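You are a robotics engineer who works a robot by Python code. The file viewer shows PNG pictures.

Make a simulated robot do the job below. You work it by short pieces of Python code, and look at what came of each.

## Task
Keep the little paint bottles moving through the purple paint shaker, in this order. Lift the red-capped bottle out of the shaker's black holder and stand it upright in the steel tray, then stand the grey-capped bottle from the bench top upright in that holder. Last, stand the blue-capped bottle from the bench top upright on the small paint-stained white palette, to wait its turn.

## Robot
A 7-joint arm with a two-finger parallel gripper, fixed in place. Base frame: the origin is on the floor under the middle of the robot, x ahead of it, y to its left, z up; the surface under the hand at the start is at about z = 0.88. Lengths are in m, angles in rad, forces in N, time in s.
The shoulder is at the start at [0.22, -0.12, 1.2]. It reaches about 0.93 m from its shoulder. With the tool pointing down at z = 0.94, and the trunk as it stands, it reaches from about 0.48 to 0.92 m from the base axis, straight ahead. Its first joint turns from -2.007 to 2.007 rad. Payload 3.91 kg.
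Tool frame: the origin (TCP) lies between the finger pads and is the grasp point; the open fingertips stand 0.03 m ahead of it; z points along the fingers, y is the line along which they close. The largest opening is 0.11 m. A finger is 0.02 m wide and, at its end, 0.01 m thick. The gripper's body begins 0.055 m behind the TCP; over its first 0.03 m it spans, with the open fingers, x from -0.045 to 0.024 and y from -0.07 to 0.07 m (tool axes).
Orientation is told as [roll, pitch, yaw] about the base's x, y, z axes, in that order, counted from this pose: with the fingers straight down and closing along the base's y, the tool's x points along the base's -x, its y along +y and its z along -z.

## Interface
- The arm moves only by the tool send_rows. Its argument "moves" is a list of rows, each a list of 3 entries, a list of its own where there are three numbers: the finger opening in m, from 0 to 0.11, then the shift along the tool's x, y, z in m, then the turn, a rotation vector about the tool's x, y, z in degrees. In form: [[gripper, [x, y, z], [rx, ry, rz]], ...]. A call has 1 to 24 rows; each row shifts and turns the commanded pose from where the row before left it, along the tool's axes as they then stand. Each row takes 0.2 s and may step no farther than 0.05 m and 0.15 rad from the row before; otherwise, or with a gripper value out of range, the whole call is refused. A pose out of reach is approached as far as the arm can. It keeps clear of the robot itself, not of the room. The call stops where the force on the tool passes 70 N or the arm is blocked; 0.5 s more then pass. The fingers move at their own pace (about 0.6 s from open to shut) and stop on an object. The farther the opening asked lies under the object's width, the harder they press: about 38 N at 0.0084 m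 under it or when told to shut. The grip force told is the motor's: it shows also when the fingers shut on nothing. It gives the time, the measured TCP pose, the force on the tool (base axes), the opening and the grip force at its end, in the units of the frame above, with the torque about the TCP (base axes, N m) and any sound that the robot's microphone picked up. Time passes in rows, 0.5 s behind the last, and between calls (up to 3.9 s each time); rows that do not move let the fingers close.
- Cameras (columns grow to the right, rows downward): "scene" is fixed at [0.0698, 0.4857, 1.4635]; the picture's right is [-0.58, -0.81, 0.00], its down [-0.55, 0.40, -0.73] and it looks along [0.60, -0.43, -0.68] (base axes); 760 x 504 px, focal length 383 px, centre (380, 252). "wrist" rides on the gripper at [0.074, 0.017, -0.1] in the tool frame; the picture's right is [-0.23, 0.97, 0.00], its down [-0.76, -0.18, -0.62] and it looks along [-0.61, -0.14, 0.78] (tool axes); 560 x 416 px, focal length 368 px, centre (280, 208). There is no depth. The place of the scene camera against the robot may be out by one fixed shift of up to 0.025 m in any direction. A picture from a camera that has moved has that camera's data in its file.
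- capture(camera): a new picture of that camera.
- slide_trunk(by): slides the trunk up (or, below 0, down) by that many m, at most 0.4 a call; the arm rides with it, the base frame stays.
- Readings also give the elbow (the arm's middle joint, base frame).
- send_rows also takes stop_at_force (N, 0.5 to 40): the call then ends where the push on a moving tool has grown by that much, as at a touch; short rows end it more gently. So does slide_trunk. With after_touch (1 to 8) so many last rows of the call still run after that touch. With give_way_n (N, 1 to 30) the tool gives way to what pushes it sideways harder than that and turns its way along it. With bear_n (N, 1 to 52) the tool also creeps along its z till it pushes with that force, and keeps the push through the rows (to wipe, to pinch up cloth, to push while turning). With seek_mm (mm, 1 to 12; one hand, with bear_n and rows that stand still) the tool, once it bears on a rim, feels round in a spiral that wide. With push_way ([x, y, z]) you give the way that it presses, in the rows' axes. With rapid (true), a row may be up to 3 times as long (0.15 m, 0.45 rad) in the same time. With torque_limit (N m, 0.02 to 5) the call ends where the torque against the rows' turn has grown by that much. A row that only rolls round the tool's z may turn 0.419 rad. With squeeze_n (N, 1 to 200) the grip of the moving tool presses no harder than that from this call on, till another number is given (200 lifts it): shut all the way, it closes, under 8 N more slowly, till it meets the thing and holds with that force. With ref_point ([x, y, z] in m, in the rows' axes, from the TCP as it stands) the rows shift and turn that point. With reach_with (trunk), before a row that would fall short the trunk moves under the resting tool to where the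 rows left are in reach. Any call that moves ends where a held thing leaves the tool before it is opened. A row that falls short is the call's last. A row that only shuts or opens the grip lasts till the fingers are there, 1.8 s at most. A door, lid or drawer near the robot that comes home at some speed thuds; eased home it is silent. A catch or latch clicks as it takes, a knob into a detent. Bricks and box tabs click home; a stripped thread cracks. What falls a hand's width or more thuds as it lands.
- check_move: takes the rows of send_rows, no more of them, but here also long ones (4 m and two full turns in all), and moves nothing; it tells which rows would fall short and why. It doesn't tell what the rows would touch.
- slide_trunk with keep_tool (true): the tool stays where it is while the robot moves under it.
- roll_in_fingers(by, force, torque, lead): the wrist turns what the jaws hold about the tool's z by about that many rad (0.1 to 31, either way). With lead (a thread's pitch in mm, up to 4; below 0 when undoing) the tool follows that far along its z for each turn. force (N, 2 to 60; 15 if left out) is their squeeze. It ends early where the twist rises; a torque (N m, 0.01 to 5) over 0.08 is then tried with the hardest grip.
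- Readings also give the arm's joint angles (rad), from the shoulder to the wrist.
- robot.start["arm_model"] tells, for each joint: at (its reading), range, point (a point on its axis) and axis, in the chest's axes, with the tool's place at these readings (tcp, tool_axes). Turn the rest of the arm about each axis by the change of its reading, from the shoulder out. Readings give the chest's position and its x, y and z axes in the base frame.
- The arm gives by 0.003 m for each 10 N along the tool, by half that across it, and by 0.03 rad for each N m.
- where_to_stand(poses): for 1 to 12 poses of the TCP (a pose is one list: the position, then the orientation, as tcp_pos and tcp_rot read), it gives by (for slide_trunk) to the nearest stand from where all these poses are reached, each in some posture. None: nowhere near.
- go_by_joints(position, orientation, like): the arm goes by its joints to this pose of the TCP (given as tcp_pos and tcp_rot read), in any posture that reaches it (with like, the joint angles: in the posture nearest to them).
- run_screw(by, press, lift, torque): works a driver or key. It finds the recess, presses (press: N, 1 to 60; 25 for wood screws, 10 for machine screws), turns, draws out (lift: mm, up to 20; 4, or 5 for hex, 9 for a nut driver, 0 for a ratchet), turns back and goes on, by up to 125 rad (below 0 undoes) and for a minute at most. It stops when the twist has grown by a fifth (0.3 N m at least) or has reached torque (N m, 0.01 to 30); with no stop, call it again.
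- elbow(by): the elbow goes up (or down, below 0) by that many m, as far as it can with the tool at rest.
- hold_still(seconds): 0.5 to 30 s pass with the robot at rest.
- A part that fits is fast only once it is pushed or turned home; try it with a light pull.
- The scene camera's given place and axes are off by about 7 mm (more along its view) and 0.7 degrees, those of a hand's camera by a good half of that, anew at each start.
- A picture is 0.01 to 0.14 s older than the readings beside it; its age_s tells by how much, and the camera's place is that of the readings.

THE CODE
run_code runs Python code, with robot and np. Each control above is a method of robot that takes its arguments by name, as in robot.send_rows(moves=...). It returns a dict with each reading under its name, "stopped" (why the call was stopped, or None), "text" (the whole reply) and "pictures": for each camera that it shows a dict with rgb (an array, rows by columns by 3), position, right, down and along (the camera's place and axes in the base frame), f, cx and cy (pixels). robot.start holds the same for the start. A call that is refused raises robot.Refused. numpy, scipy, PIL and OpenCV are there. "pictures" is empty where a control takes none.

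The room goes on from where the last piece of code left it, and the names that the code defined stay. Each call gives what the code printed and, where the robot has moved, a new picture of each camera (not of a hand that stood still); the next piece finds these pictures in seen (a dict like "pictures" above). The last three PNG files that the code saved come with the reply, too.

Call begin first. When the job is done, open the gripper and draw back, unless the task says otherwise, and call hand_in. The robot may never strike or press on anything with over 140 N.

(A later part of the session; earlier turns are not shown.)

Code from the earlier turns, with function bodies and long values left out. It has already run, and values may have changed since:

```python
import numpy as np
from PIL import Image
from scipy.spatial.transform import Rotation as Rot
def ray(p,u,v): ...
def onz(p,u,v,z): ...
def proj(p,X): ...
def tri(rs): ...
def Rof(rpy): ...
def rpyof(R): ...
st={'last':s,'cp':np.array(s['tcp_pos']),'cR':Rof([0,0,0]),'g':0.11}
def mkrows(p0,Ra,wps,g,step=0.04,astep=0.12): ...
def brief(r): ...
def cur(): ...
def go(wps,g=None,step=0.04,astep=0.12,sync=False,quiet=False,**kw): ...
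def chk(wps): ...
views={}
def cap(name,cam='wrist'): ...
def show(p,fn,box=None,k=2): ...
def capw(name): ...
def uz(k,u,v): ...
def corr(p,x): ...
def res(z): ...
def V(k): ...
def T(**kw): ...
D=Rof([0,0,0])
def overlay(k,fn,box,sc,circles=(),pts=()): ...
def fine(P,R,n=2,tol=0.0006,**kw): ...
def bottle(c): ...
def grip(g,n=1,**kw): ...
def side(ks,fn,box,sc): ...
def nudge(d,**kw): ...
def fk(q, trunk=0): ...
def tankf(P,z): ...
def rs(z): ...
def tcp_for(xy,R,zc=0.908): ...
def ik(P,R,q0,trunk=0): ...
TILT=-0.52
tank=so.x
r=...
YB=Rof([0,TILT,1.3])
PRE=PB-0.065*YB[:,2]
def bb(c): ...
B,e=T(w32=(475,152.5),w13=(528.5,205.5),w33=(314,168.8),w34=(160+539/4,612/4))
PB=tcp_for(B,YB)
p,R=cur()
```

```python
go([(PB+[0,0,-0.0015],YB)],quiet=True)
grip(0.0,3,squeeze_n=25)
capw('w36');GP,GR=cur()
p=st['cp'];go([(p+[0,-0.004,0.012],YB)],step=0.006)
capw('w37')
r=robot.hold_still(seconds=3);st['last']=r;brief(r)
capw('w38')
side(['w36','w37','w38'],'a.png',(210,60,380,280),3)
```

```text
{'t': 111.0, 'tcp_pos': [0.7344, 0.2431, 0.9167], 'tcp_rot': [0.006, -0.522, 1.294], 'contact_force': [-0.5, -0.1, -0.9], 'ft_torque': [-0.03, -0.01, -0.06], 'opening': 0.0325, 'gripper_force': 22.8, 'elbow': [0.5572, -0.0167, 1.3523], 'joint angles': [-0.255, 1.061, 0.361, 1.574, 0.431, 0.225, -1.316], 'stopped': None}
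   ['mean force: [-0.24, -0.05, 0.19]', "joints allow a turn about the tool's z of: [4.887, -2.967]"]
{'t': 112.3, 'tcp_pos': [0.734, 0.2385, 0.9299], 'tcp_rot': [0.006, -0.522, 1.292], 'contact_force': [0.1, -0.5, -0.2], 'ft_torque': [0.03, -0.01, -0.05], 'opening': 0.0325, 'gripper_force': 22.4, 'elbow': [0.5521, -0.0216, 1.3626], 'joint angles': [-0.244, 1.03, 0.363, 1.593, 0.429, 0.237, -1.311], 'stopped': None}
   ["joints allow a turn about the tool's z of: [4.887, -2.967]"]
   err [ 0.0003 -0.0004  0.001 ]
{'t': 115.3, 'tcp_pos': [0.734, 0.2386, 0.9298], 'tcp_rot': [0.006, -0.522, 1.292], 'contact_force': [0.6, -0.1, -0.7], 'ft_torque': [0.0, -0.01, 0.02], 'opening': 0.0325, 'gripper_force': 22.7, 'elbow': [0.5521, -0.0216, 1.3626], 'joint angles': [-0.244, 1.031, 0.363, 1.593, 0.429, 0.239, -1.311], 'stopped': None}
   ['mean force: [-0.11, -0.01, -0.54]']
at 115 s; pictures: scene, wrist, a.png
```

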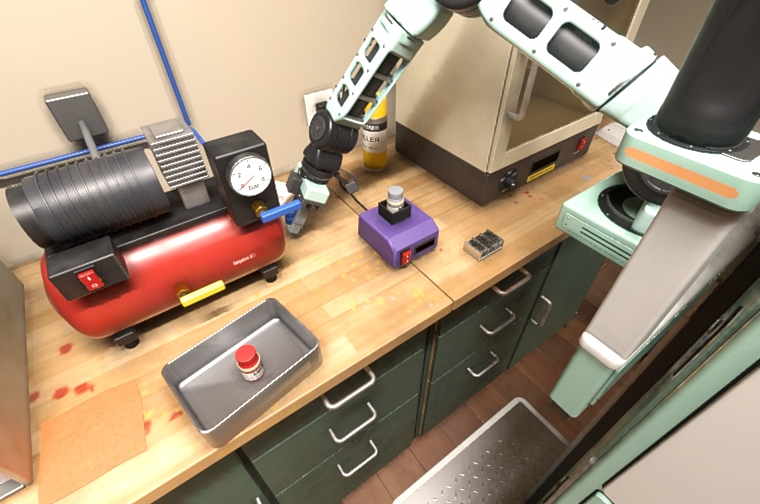

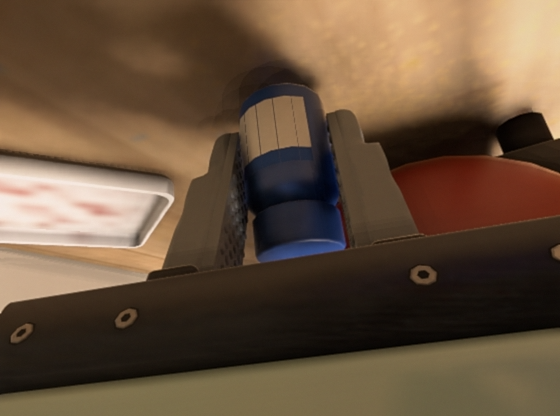

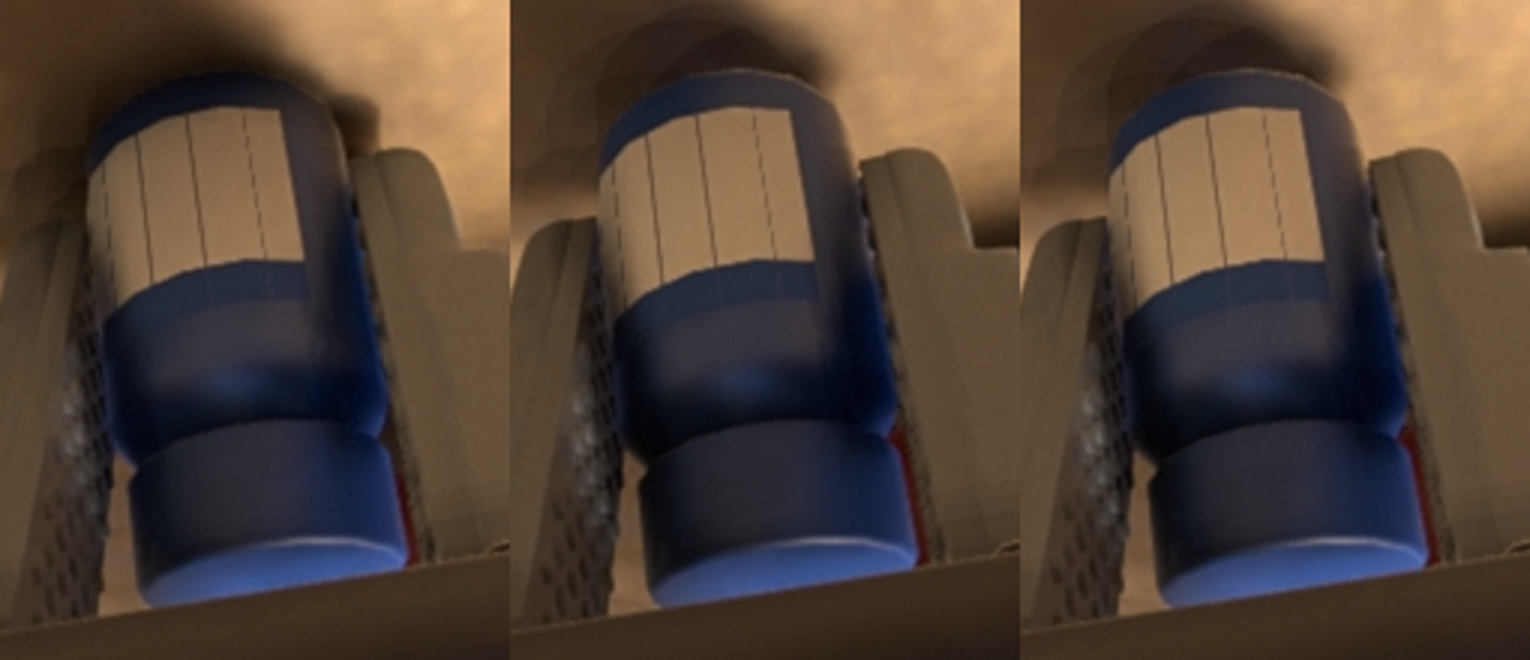

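```python
cs=[T(w2=(351,188),w3=(349,143),w33=(69,100)),T(w2=(392,223.5),w3=(399,192),w33=(38,177)),T(w1=(420,202),w3=(460,50),w33=(227,183))]
print(cs)
PC=(cs[1][0]+cs[2][0])/2;print('centre',PC)
bot=GR.T@(np.array([B[0],B[1],0.878])-GP);print('bottle bottom in tool',bot)
def Ryaw(a): return Rot.from_euler('z',a-1.3).as_matrix()@YB
YP=Ryaw(0.7)
PP=np.array([PC[0]-0.003,PC[1]-0.001,0.881])-YP@bot;print(PP)
path=[([0.76,0.228,0.945],Ryaw(1.25)),([0.825,0.22,0.95],Ryaw(0.9)),(PP+[0,0,0.025],YP)]
box=np.array([[x,y,z] for x in np.linspace(-.045,.024,4) for y in np.linspace(-.075,.075,7) for z in np.linspace(-.13,-.055,5)])
p0,Ra=st['cp'],st['cR']
for P,R in path+[(PP,YP)]:
    c=[]
    for t in np.linspace(0,1,5):
        Rt=Ra@Rot.from_rotvec(Rot.from_matrix(Ra.T@R).as_rotvec()*t).as_matrix();Pt=p0+(np.array(P)-p0)*t
        Wd=Pt+box@Rt.T;c.append(tankf(Wd,tank).min())
    print(np.array(c),Wd[:,1].max(),Wd[:,0].max());p0,Ra=np.array(P),R
chk(path+[(PP-[0,0,0.006],YP)])
go(path[:1],step=0.012,astep=0.05)
if st['last']['elbow'][1]>-0.055 and not st['last']['stopped']: go(path[1:2],step=0.012,astep=0.05)
capw('w39')
```

```text
[(array([0.9004, 0.1628, 0.8804]), [0.0022, 0.002, 0.0012]), (array([0.9857, 0.217 , 0.8757]), [0.0012, 0.0018, 0.0007]), (array([0.8204, 0.2754, 0.8888]), [0.0014, 0.0004, 0.0015])]
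centre [0.903  0.2462 0.8823]
bottle bottom in tool [0.0145 0.0004 0.0363]
[0.8961 0.2413 0.9197]
[0.0438 0.0467 0.0501 0.0541 0.0585] 0.26277455613872497 0.8348705141366541
[0.0585 0.0514 0.0481 0.0491 0.0543] 0.27580404579047296 0.8910369350259804
[0.0543 0.0541 0.0591 0.0683 0.0761] 0.30624278396713683 0.9533943703112677
[0.0761 0.0752 0.0744 0.074  0.0737] 0.30624278396713683 0.9533943703112677
every row is in reach
{'t': 116.2, 'tcp_pos': [0.7606, 0.2266, 0.9451], 'tcp_rot': [-0.001, -0.518, 1.247], 'contact_force': [0.6, 0.5, -0.2], 'ft_torque': [-0.01, 0.0, 0.02], 'opening': 0.0325, 'gripper_force': 22.3, 'elbow': [0.5469, -0.0174, 1.3688], 'joint angles': [-0.269, 1.012, 0.293, 1.536, 0.492, 0.297, -1.312], 'stopped': None}
   ["joints allow a turn about the tool's z of: [4.887, -2.967]"]
   err [ 0.0006 -0.0014  0.0001]
{'t': 118.1, 'tcp_pos': [0.8259, 0.2186, 0.9515], 'tcp_rot': [0.004, -0.521, 0.891], 'contact_force': [0.2, 0.5, -0.3], 'ft_torque': [0.01, -0.01, 0.0], 'opening': 0.0325, 'gripper_force': 22.7, 'elbow': [0.54, 0.0187, 1.3619], 'joint angles': [-0.398, 1.044, 0.08, 1.381, 0.583, 0.297, -0.998], 'stopped': None}
   ["joints allow a turn about the tool's z of: [4.363, -3.316]"]
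   err [ 0.0009 -0.0014  0.0015]
at 118 s; pictures: scene, wrist
```

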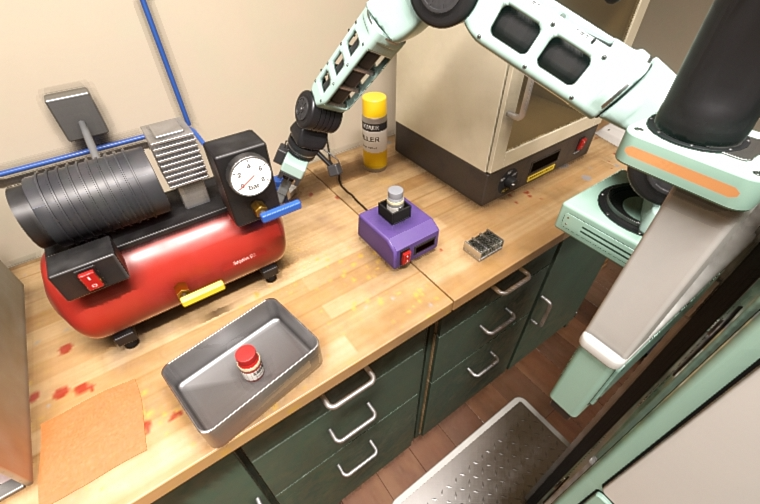

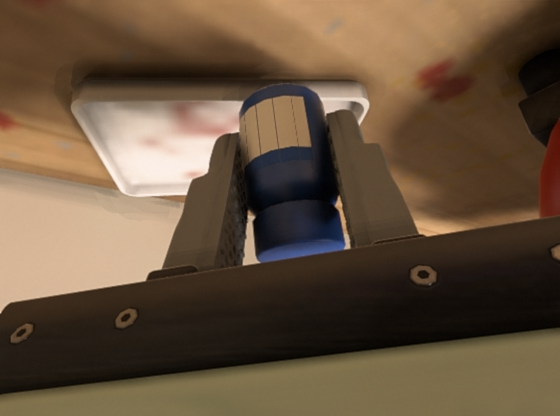

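```python
PP=np.array([0.898,0.2455,0.881])-YP@bot;print(PP)
go([(PP+[0,0,0.025],YP)],step=0.012,astep=0.05)
capw('w40')
p,R=cur();bb_=p+R@bot
overlay('w40','a.png',(0,0,560,300),2.5,[(np.array([bb_[0],bb_[1],0.881]),.0165,'lime')],[(np.array([0.897,0.164,.886]),'red'),(np.array([0.976,0.216,.886]),'red'),(np.array([0.9,0.33,.886]),'red'),(np.array([0.821,0.277,.886]),'red')])
```

```text
[0.8941 0.2416 0.9197]
{'t': 120.6, 'tcp_pos': [0.8943, 0.2401, 0.9463], 'tcp_rot': [0.004, -0.521, 0.697], 'contact_force': [-0.2, -0.1, -1.1], 'ft_torque': [-0.01, 0.0, 0.01], 'opening': 0.0325, 'gripper_force': 22.5, 'elbow': [0.5394, 0.0641, 1.297], 'joint angles': [-0.538, 1.218, -0.171, 1.004, 0.586, 0.469, -0.646], 'stopped': None}
   ["joints allow a turn about the tool's z of: [3.84, -3.142]"]
   err [ 0.0002 -0.0015  0.0016]
at 121 s; pictures: scene, wrist, a.png
```

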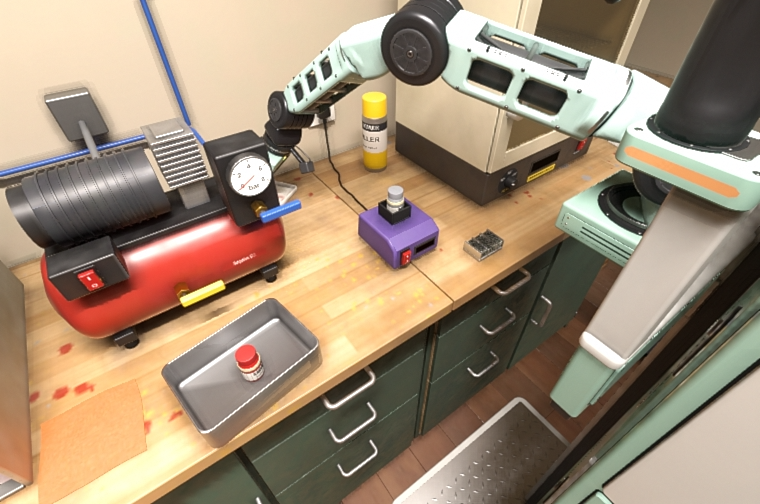

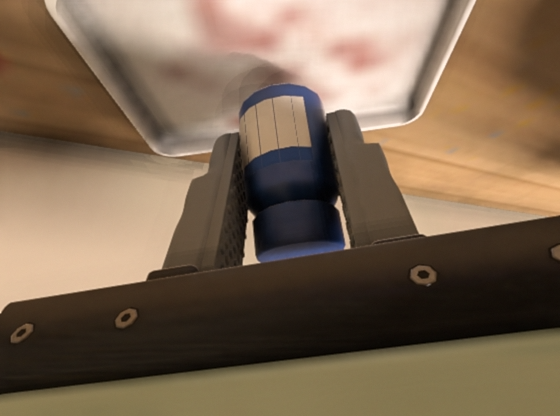

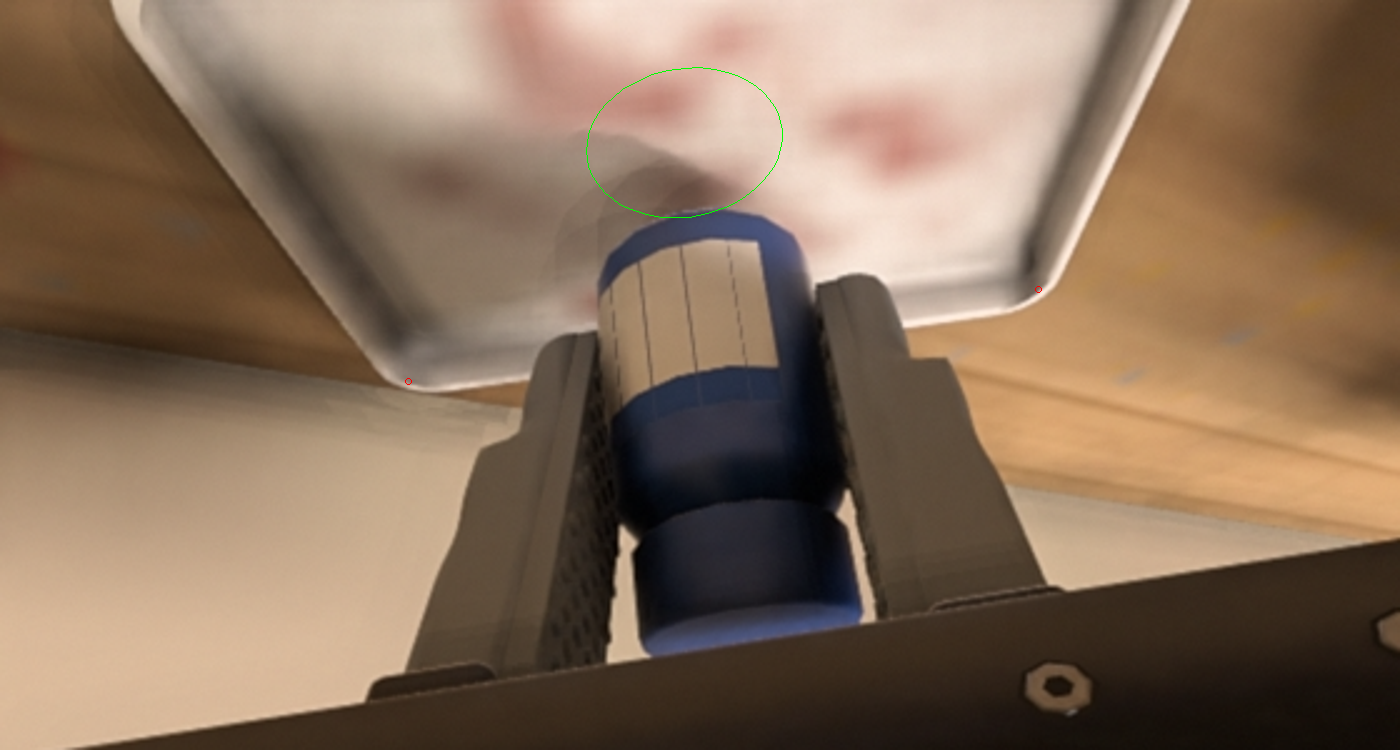

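```python
go([(PP+[0,0,0.012],YP)],step=0.005,stop_at_force=4)
if not st['last']['stopped']:
    go([(PP-[0,0,0.008],YP)],step=0.0013,stop_at_force=3)
r=robot.hold_still(seconds=0.6);st['last']=r;brief(r)
capw('w41');side(['w40','w41'],'a.png',(180,50,400,280),3)
```

```text
{'t': 121.7, 'tcp_pos': [0.8952, 0.2396, 0.9333], 'tcp_rot': [0.004, -0.521, 0.697], 'contact_force': [-1.1, -0.7, -1.2], 'ft_torque': [0.0, 0.01, 0.02], 'opening': 0.0325, 'gripper_force': 22.7, 'elbow': [0.5449, 0.0634, 1.287], 'joint angles': [-0.531, 1.244, -0.162, 0.988, 0.586, 0.457, -0.651], 'stopped': None}
   ["joints allow a turn about the tool's z of: [3.84, -3.142]"]
   err [ 0.0011 -0.002   0.0016]
{'t': 124.6, 'tcp_pos': [0.8956, 0.2397, 0.9221], 'tcp_rot': [0.004, -0.521, 0.697], 'contact_force': [0.0, 0.6, 1.2], 'ft_torque': [-0.02, -0.04, 0.0], 'opening': 0.0325, 'gripper_force': 23.2, 'elbow': [0.5466, 0.0656, 1.2775], 'joint angles': [-0.527, 1.267, -0.155, 0.974, 0.585, 0.447, -0.651], 'stopped': "stopped in row 12: the force on the tool changed by as much as was asked; the commanded pose now lies on the row's line, as far along as the tool got"}
   ["joints allow a turn about the tool's z of: [3.84, -3.142]", "stopped in row 12: the force on the tool changed by as much as was asked; the commanded pose now lies on the row's line, as far along as the tool got"]
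{'t': 125.2, 'tcp_pos': [0.8956, 0.2397, 0.9221], 'tcp_rot': [0.004, -0.521, 0.697], 'contact_force': [0.6, 0.2, 1.7], 'ft_torque': [0.03, -0.03, -0.02], 'opening': 0.0325, 'gripper_force': 21.8, 'elbow': [0.5466, 0.0656, 1.2775], 'joint angles': [-0.527, 1.267, -0.157, 0.974, 0.585, 0.447, -0.651], 'stopped': None}
   ['mean force: [-0.37, 0.0, 1.4]']
at 125 s; pictures: scene, wrist, a.png
```

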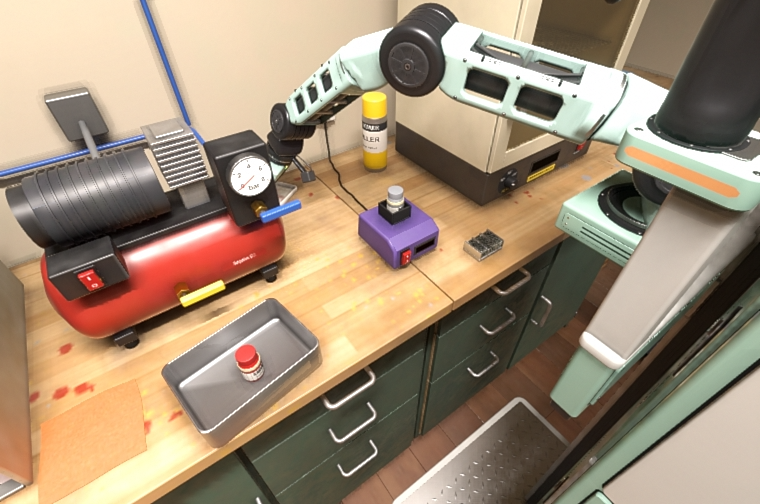

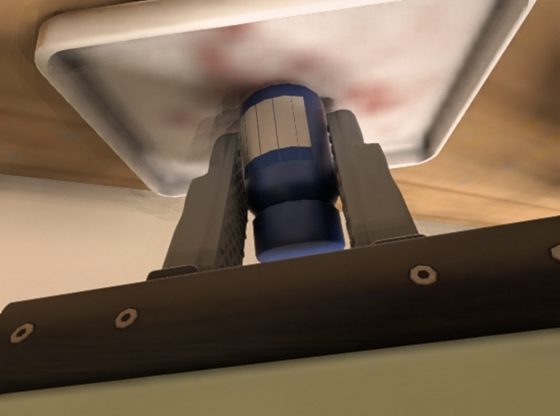

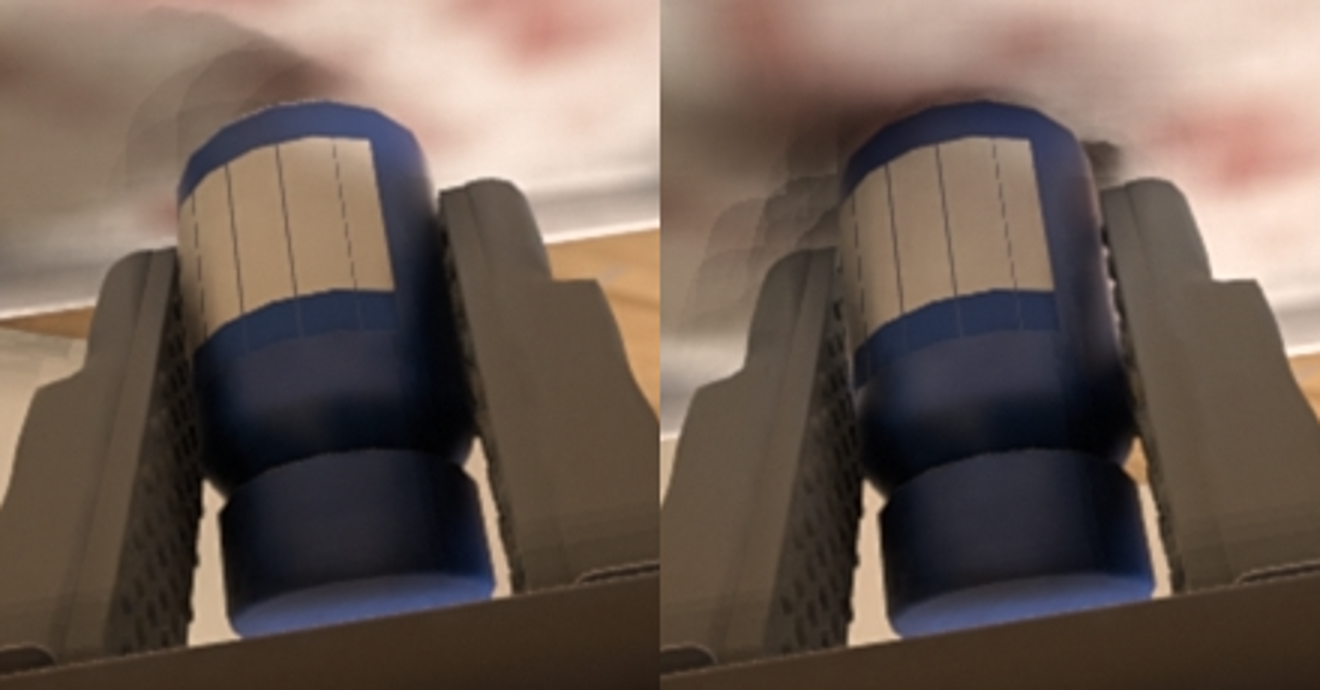

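```python
grip(0.06,4)
capw('w42')
p=st['cp'];go([(p-0.08*YP[:,2],st['cR'])],step=0.012)
capw('w43');show(views['w43'],'a.png')
```

```text
{'t': 126.6, 'tcp_pos': [0.8957, 0.241, 0.9209], 'tcp_rot': [0.004, -0.521, 0.697], 'contact_force': [-0.3, -0.4, 0.0], 'ft_torque': [0.0, -0.03, -0.03], 'opening': 0.0596, 'gripper_force': 0.0, 'elbow': [0.5466, 0.0656, 1.2775], 'joint angles': [-0.529, 1.269, -0.157, 0.97, 0.583, 0.449, -0.649], 'stopped': None}
   ['mean force: [-0.16, -0.05, 0.12]', "joints allow a turn about the tool's z of: [3.84, -3.142]"]
{'t': 128.4, 'tcp_pos': [0.8652, 0.2139, 0.9918], 'tcp_rot': [0.004, -0.522, 0.697], 'contact_force': [0.5, 0.8, 0.1], 'ft_torque': [-0.01, -0.01, -0.01], 'opening': 0.0596, 'gripper_force': 0.0, 'elbow': [0.5231, 0.0435, 1.3649], 'joint angles': [-0.504, 1.031, -0.11, 1.262, 0.572, 0.393, -0.707], 'stopped': None}
   ["joints allow a turn about the tool's z of: [4.014, -3.316]"]
   err [ 0.     -0.0002  0.0003]
at 128 s; pictures: scene, wrist, a.png
```

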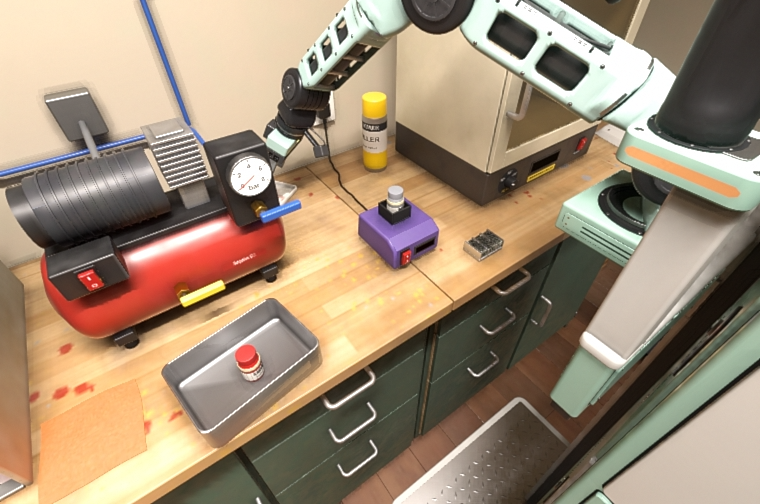

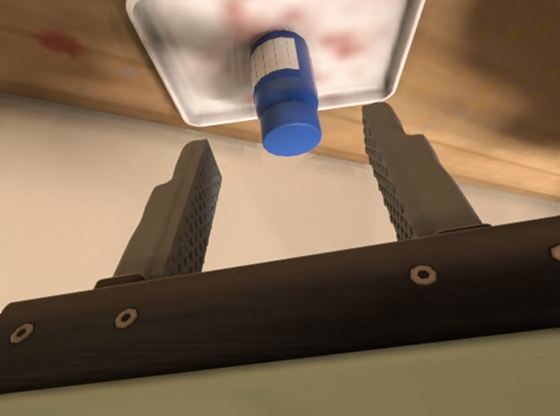

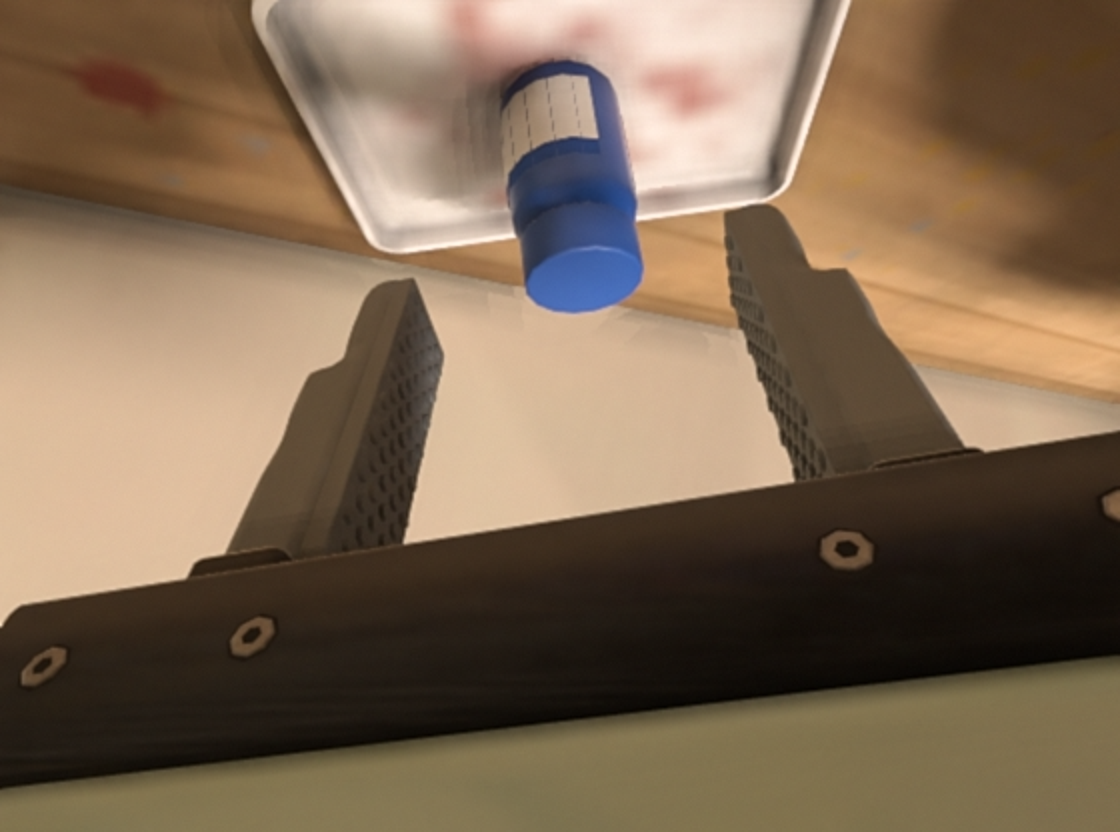

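```python
go([([0.80,0.17,1.06],Rof([0,-0.25,0.45])),([0.73,0.16,1.13],Rof([0,0,0.2]))],step=0.025,astep=0.08)
capw('w44');show(views['w44'],'a.png')
go([([0.60,0.14,1.20],D),([0.50,0.14,1.22],D)],g=0.11,step=0.03)
capw('w45');show(views['w45'],'b.png')
r=robot.hold_still(seconds=2);brief(r)
cap('s10','scene')
print('blue top',T(w43=(291.5,139.3),w42=(301,251)))
a=Image.fromarray(views['s1']['rgb']).crop((0,60,620,480));b=Image.fromarray(views['s10']['rgb']).crop((0,60,620,480))
o=Image.new('RGB',(620,840));o.paste(a,(0,0));o.paste(b,(0,420));o.resize((1085,1470),Image.BICUBIC).save('c.png')
```

```text
{'t': 130.8, 'tcp_pos': [0.73, 0.1596, 1.1278], 'tcp_rot': [-0.003, -0.003, 0.197], 'contact_force': [-0.4, 0.2, 0.0], 'ft_torque': [0.0, -0.02, 0.0], 'opening': 0.0596, 'gripper_force': 0.2, 'elbow': [0.4202, 0.0803, 1.4611], 'joint angles': [-0.852, 0.744, -0.567, 1.426, 0.419, 1.091, 0.014], 'stopped': None}
   ["joints allow a turn about the tool's z of: [3.316, -3.84]"]
   err [ 0.     -0.0004 -0.0022]
{'t': 133.6, 'tcp_pos': [0.5, 0.14, 1.2202], 'tcp_rot': [-0.003, 0.002, 0.003], 'contact_force': [-0.8, -0.4, 0.1], 'ft_torque': [-0.01, 0.0, 0.0], 'opening': 0.1097, 'gripper_force': 0.1, 'elbow': [0.2591, -0.0464, 1.5728], 'joint angles': [-1.398, 0.131, -0.703, 2.04, 0.099, 1.005, 0.644], 'stopped': None}
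   ["joints allow a turn about the tool's z of: [2.967, -3.665]"]
   err [0.     0.     0.0002]
{'t': 135.6, 'tcp_pos': [0.5001, 0.14, 1.2202], 'tcp_rot': [-0.003, 0.002, 0.003], 'contact_force': [-0.6, -0.2, 0.9], 'ft_torque': [0.01, -0.02, 0.01], 'opening': 0.1097, 'gripper_force': 0.0, 'elbow': [0.2591, -0.0464, 1.5728], 'joint angles': [-1.398, 0.131, -0.703, 2.04, 0.099, 1.005, 0.644], 'stopped': None}
   ['mean force: [0.01, -0.05, 0.1]']
blue top (array([0.8987, 0.2422, 0.9413]), [0.0001, 0.0001])
at 136 s; pictures: scene, wrist, a.png, b.png, c.png
```

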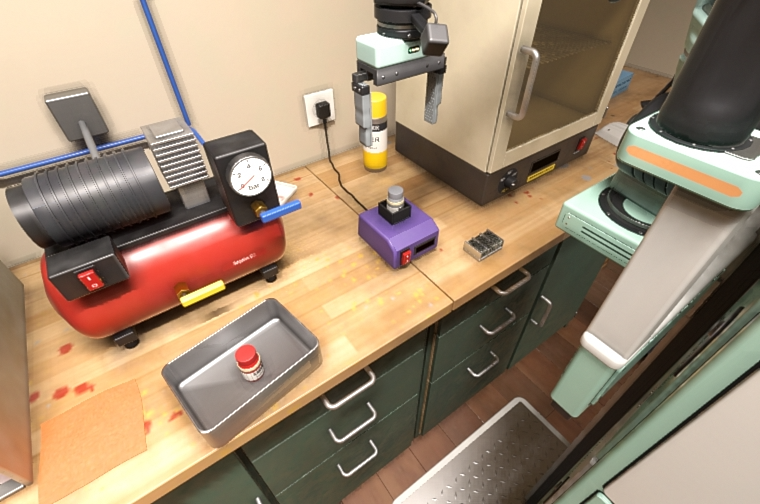

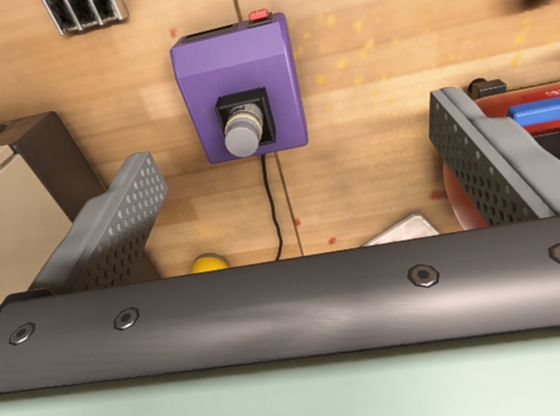

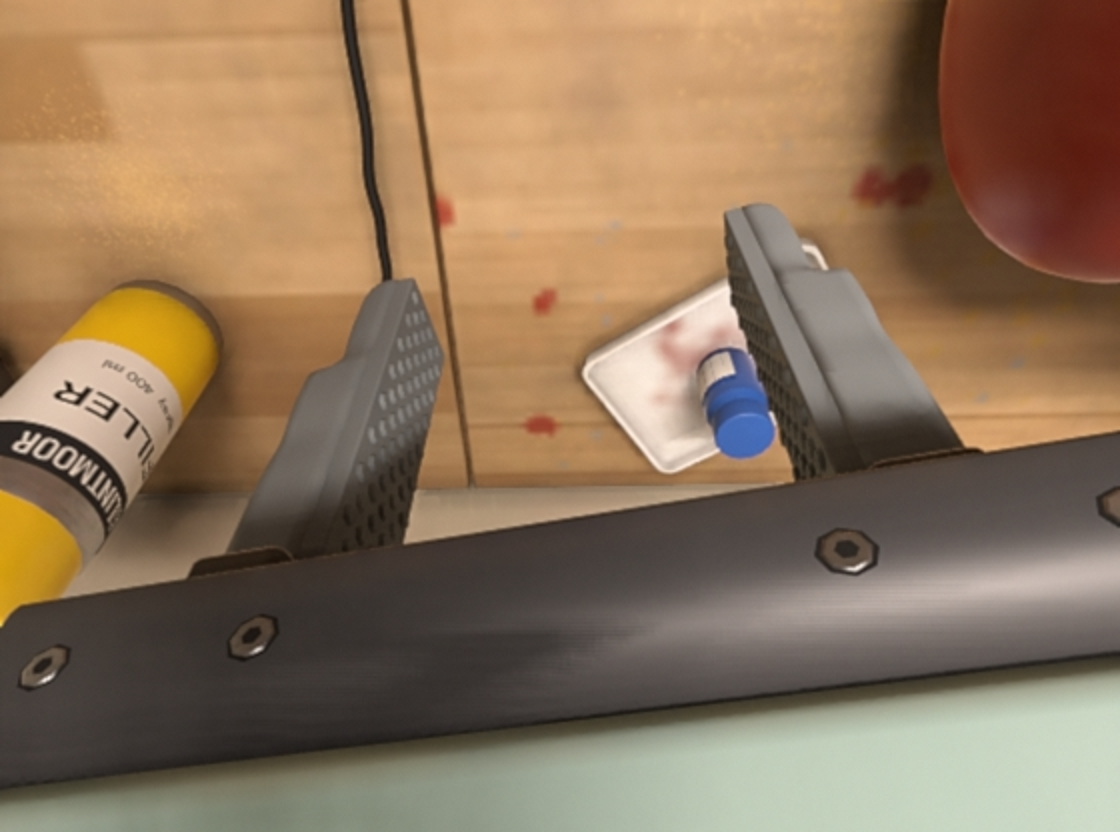

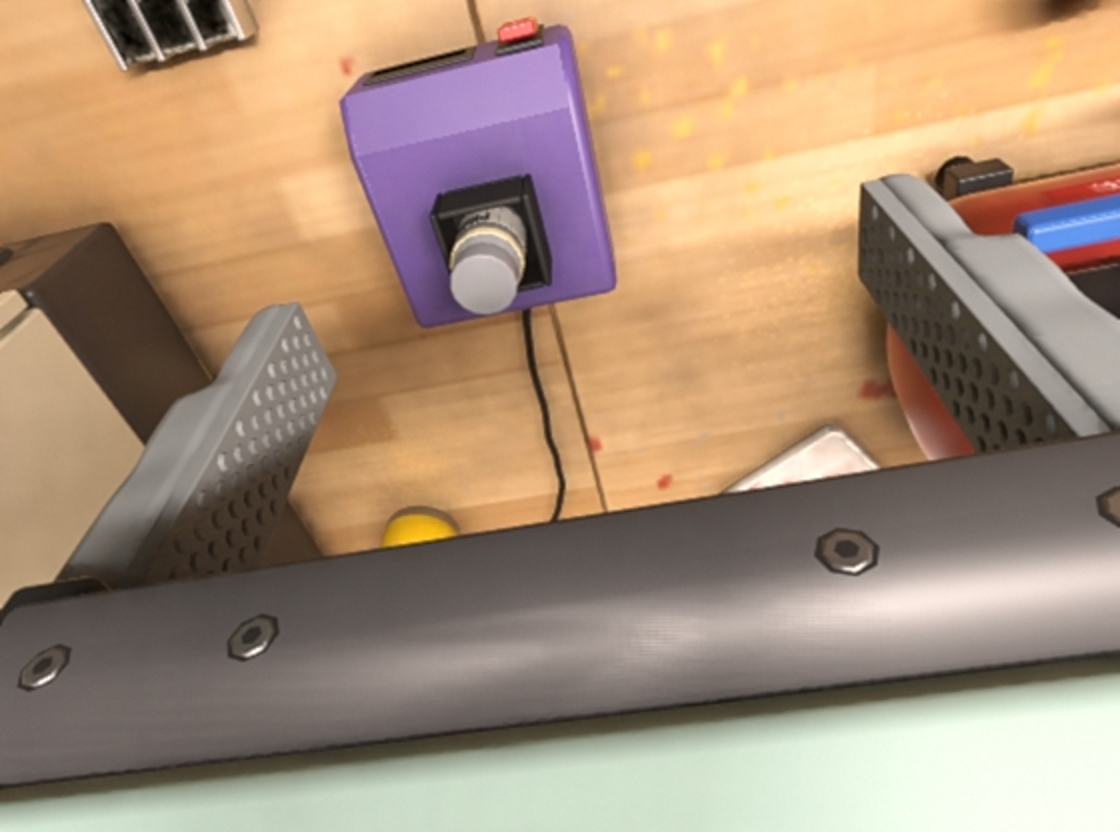

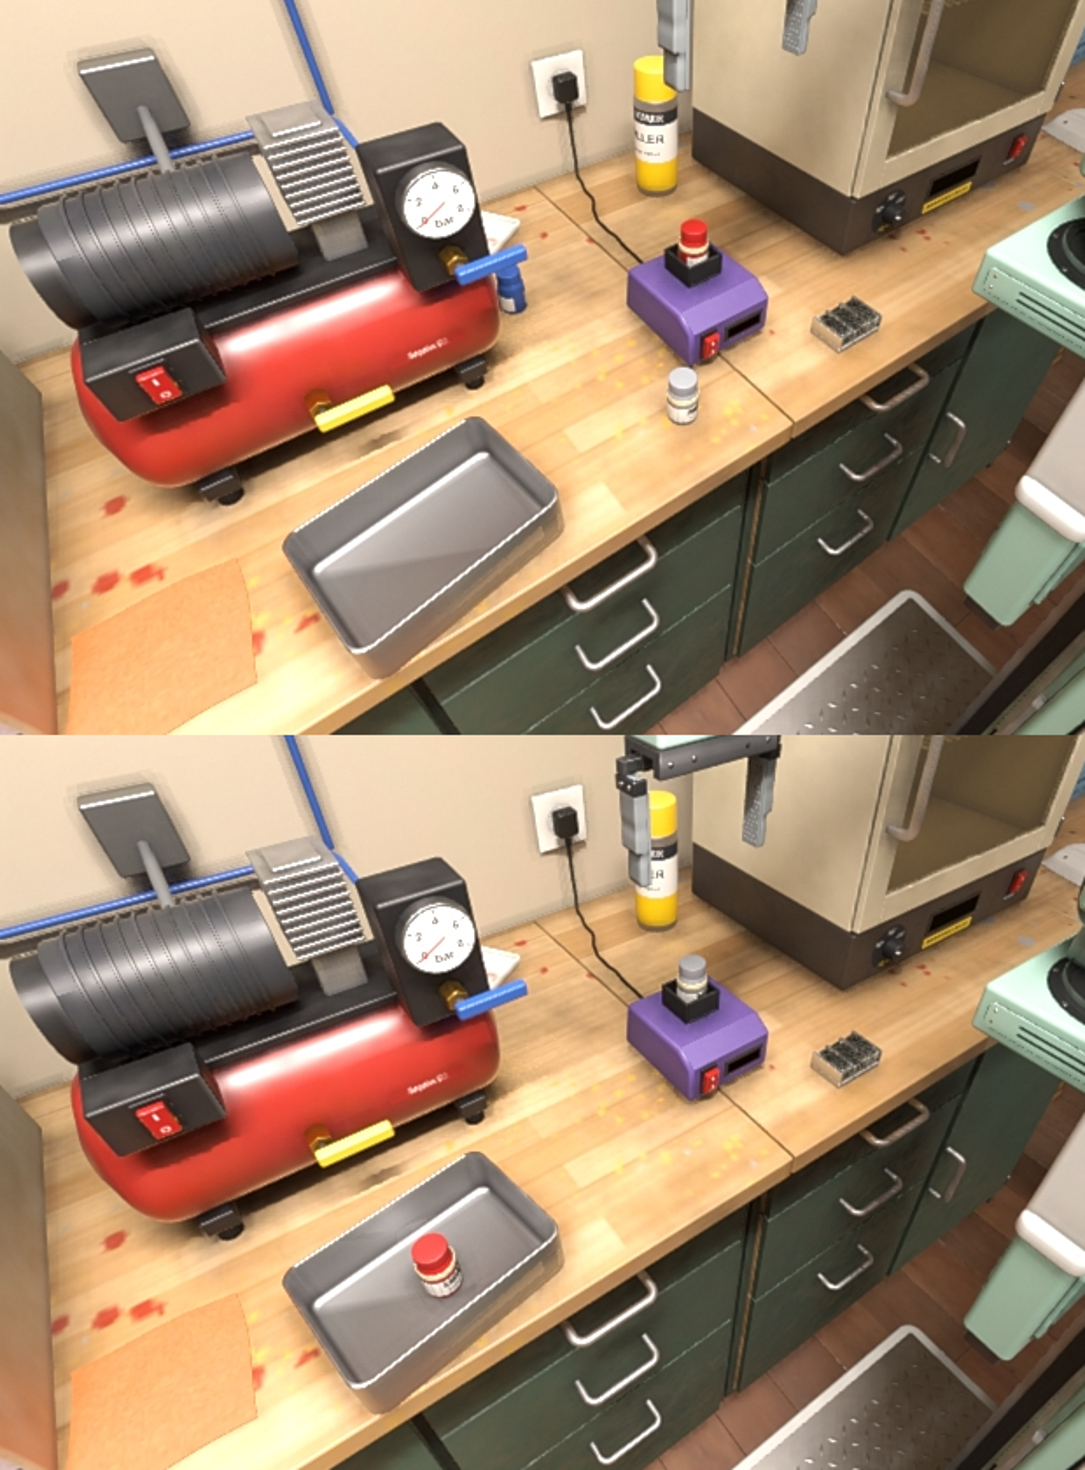

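Request:
hand_in()

```text
Handed in.
```

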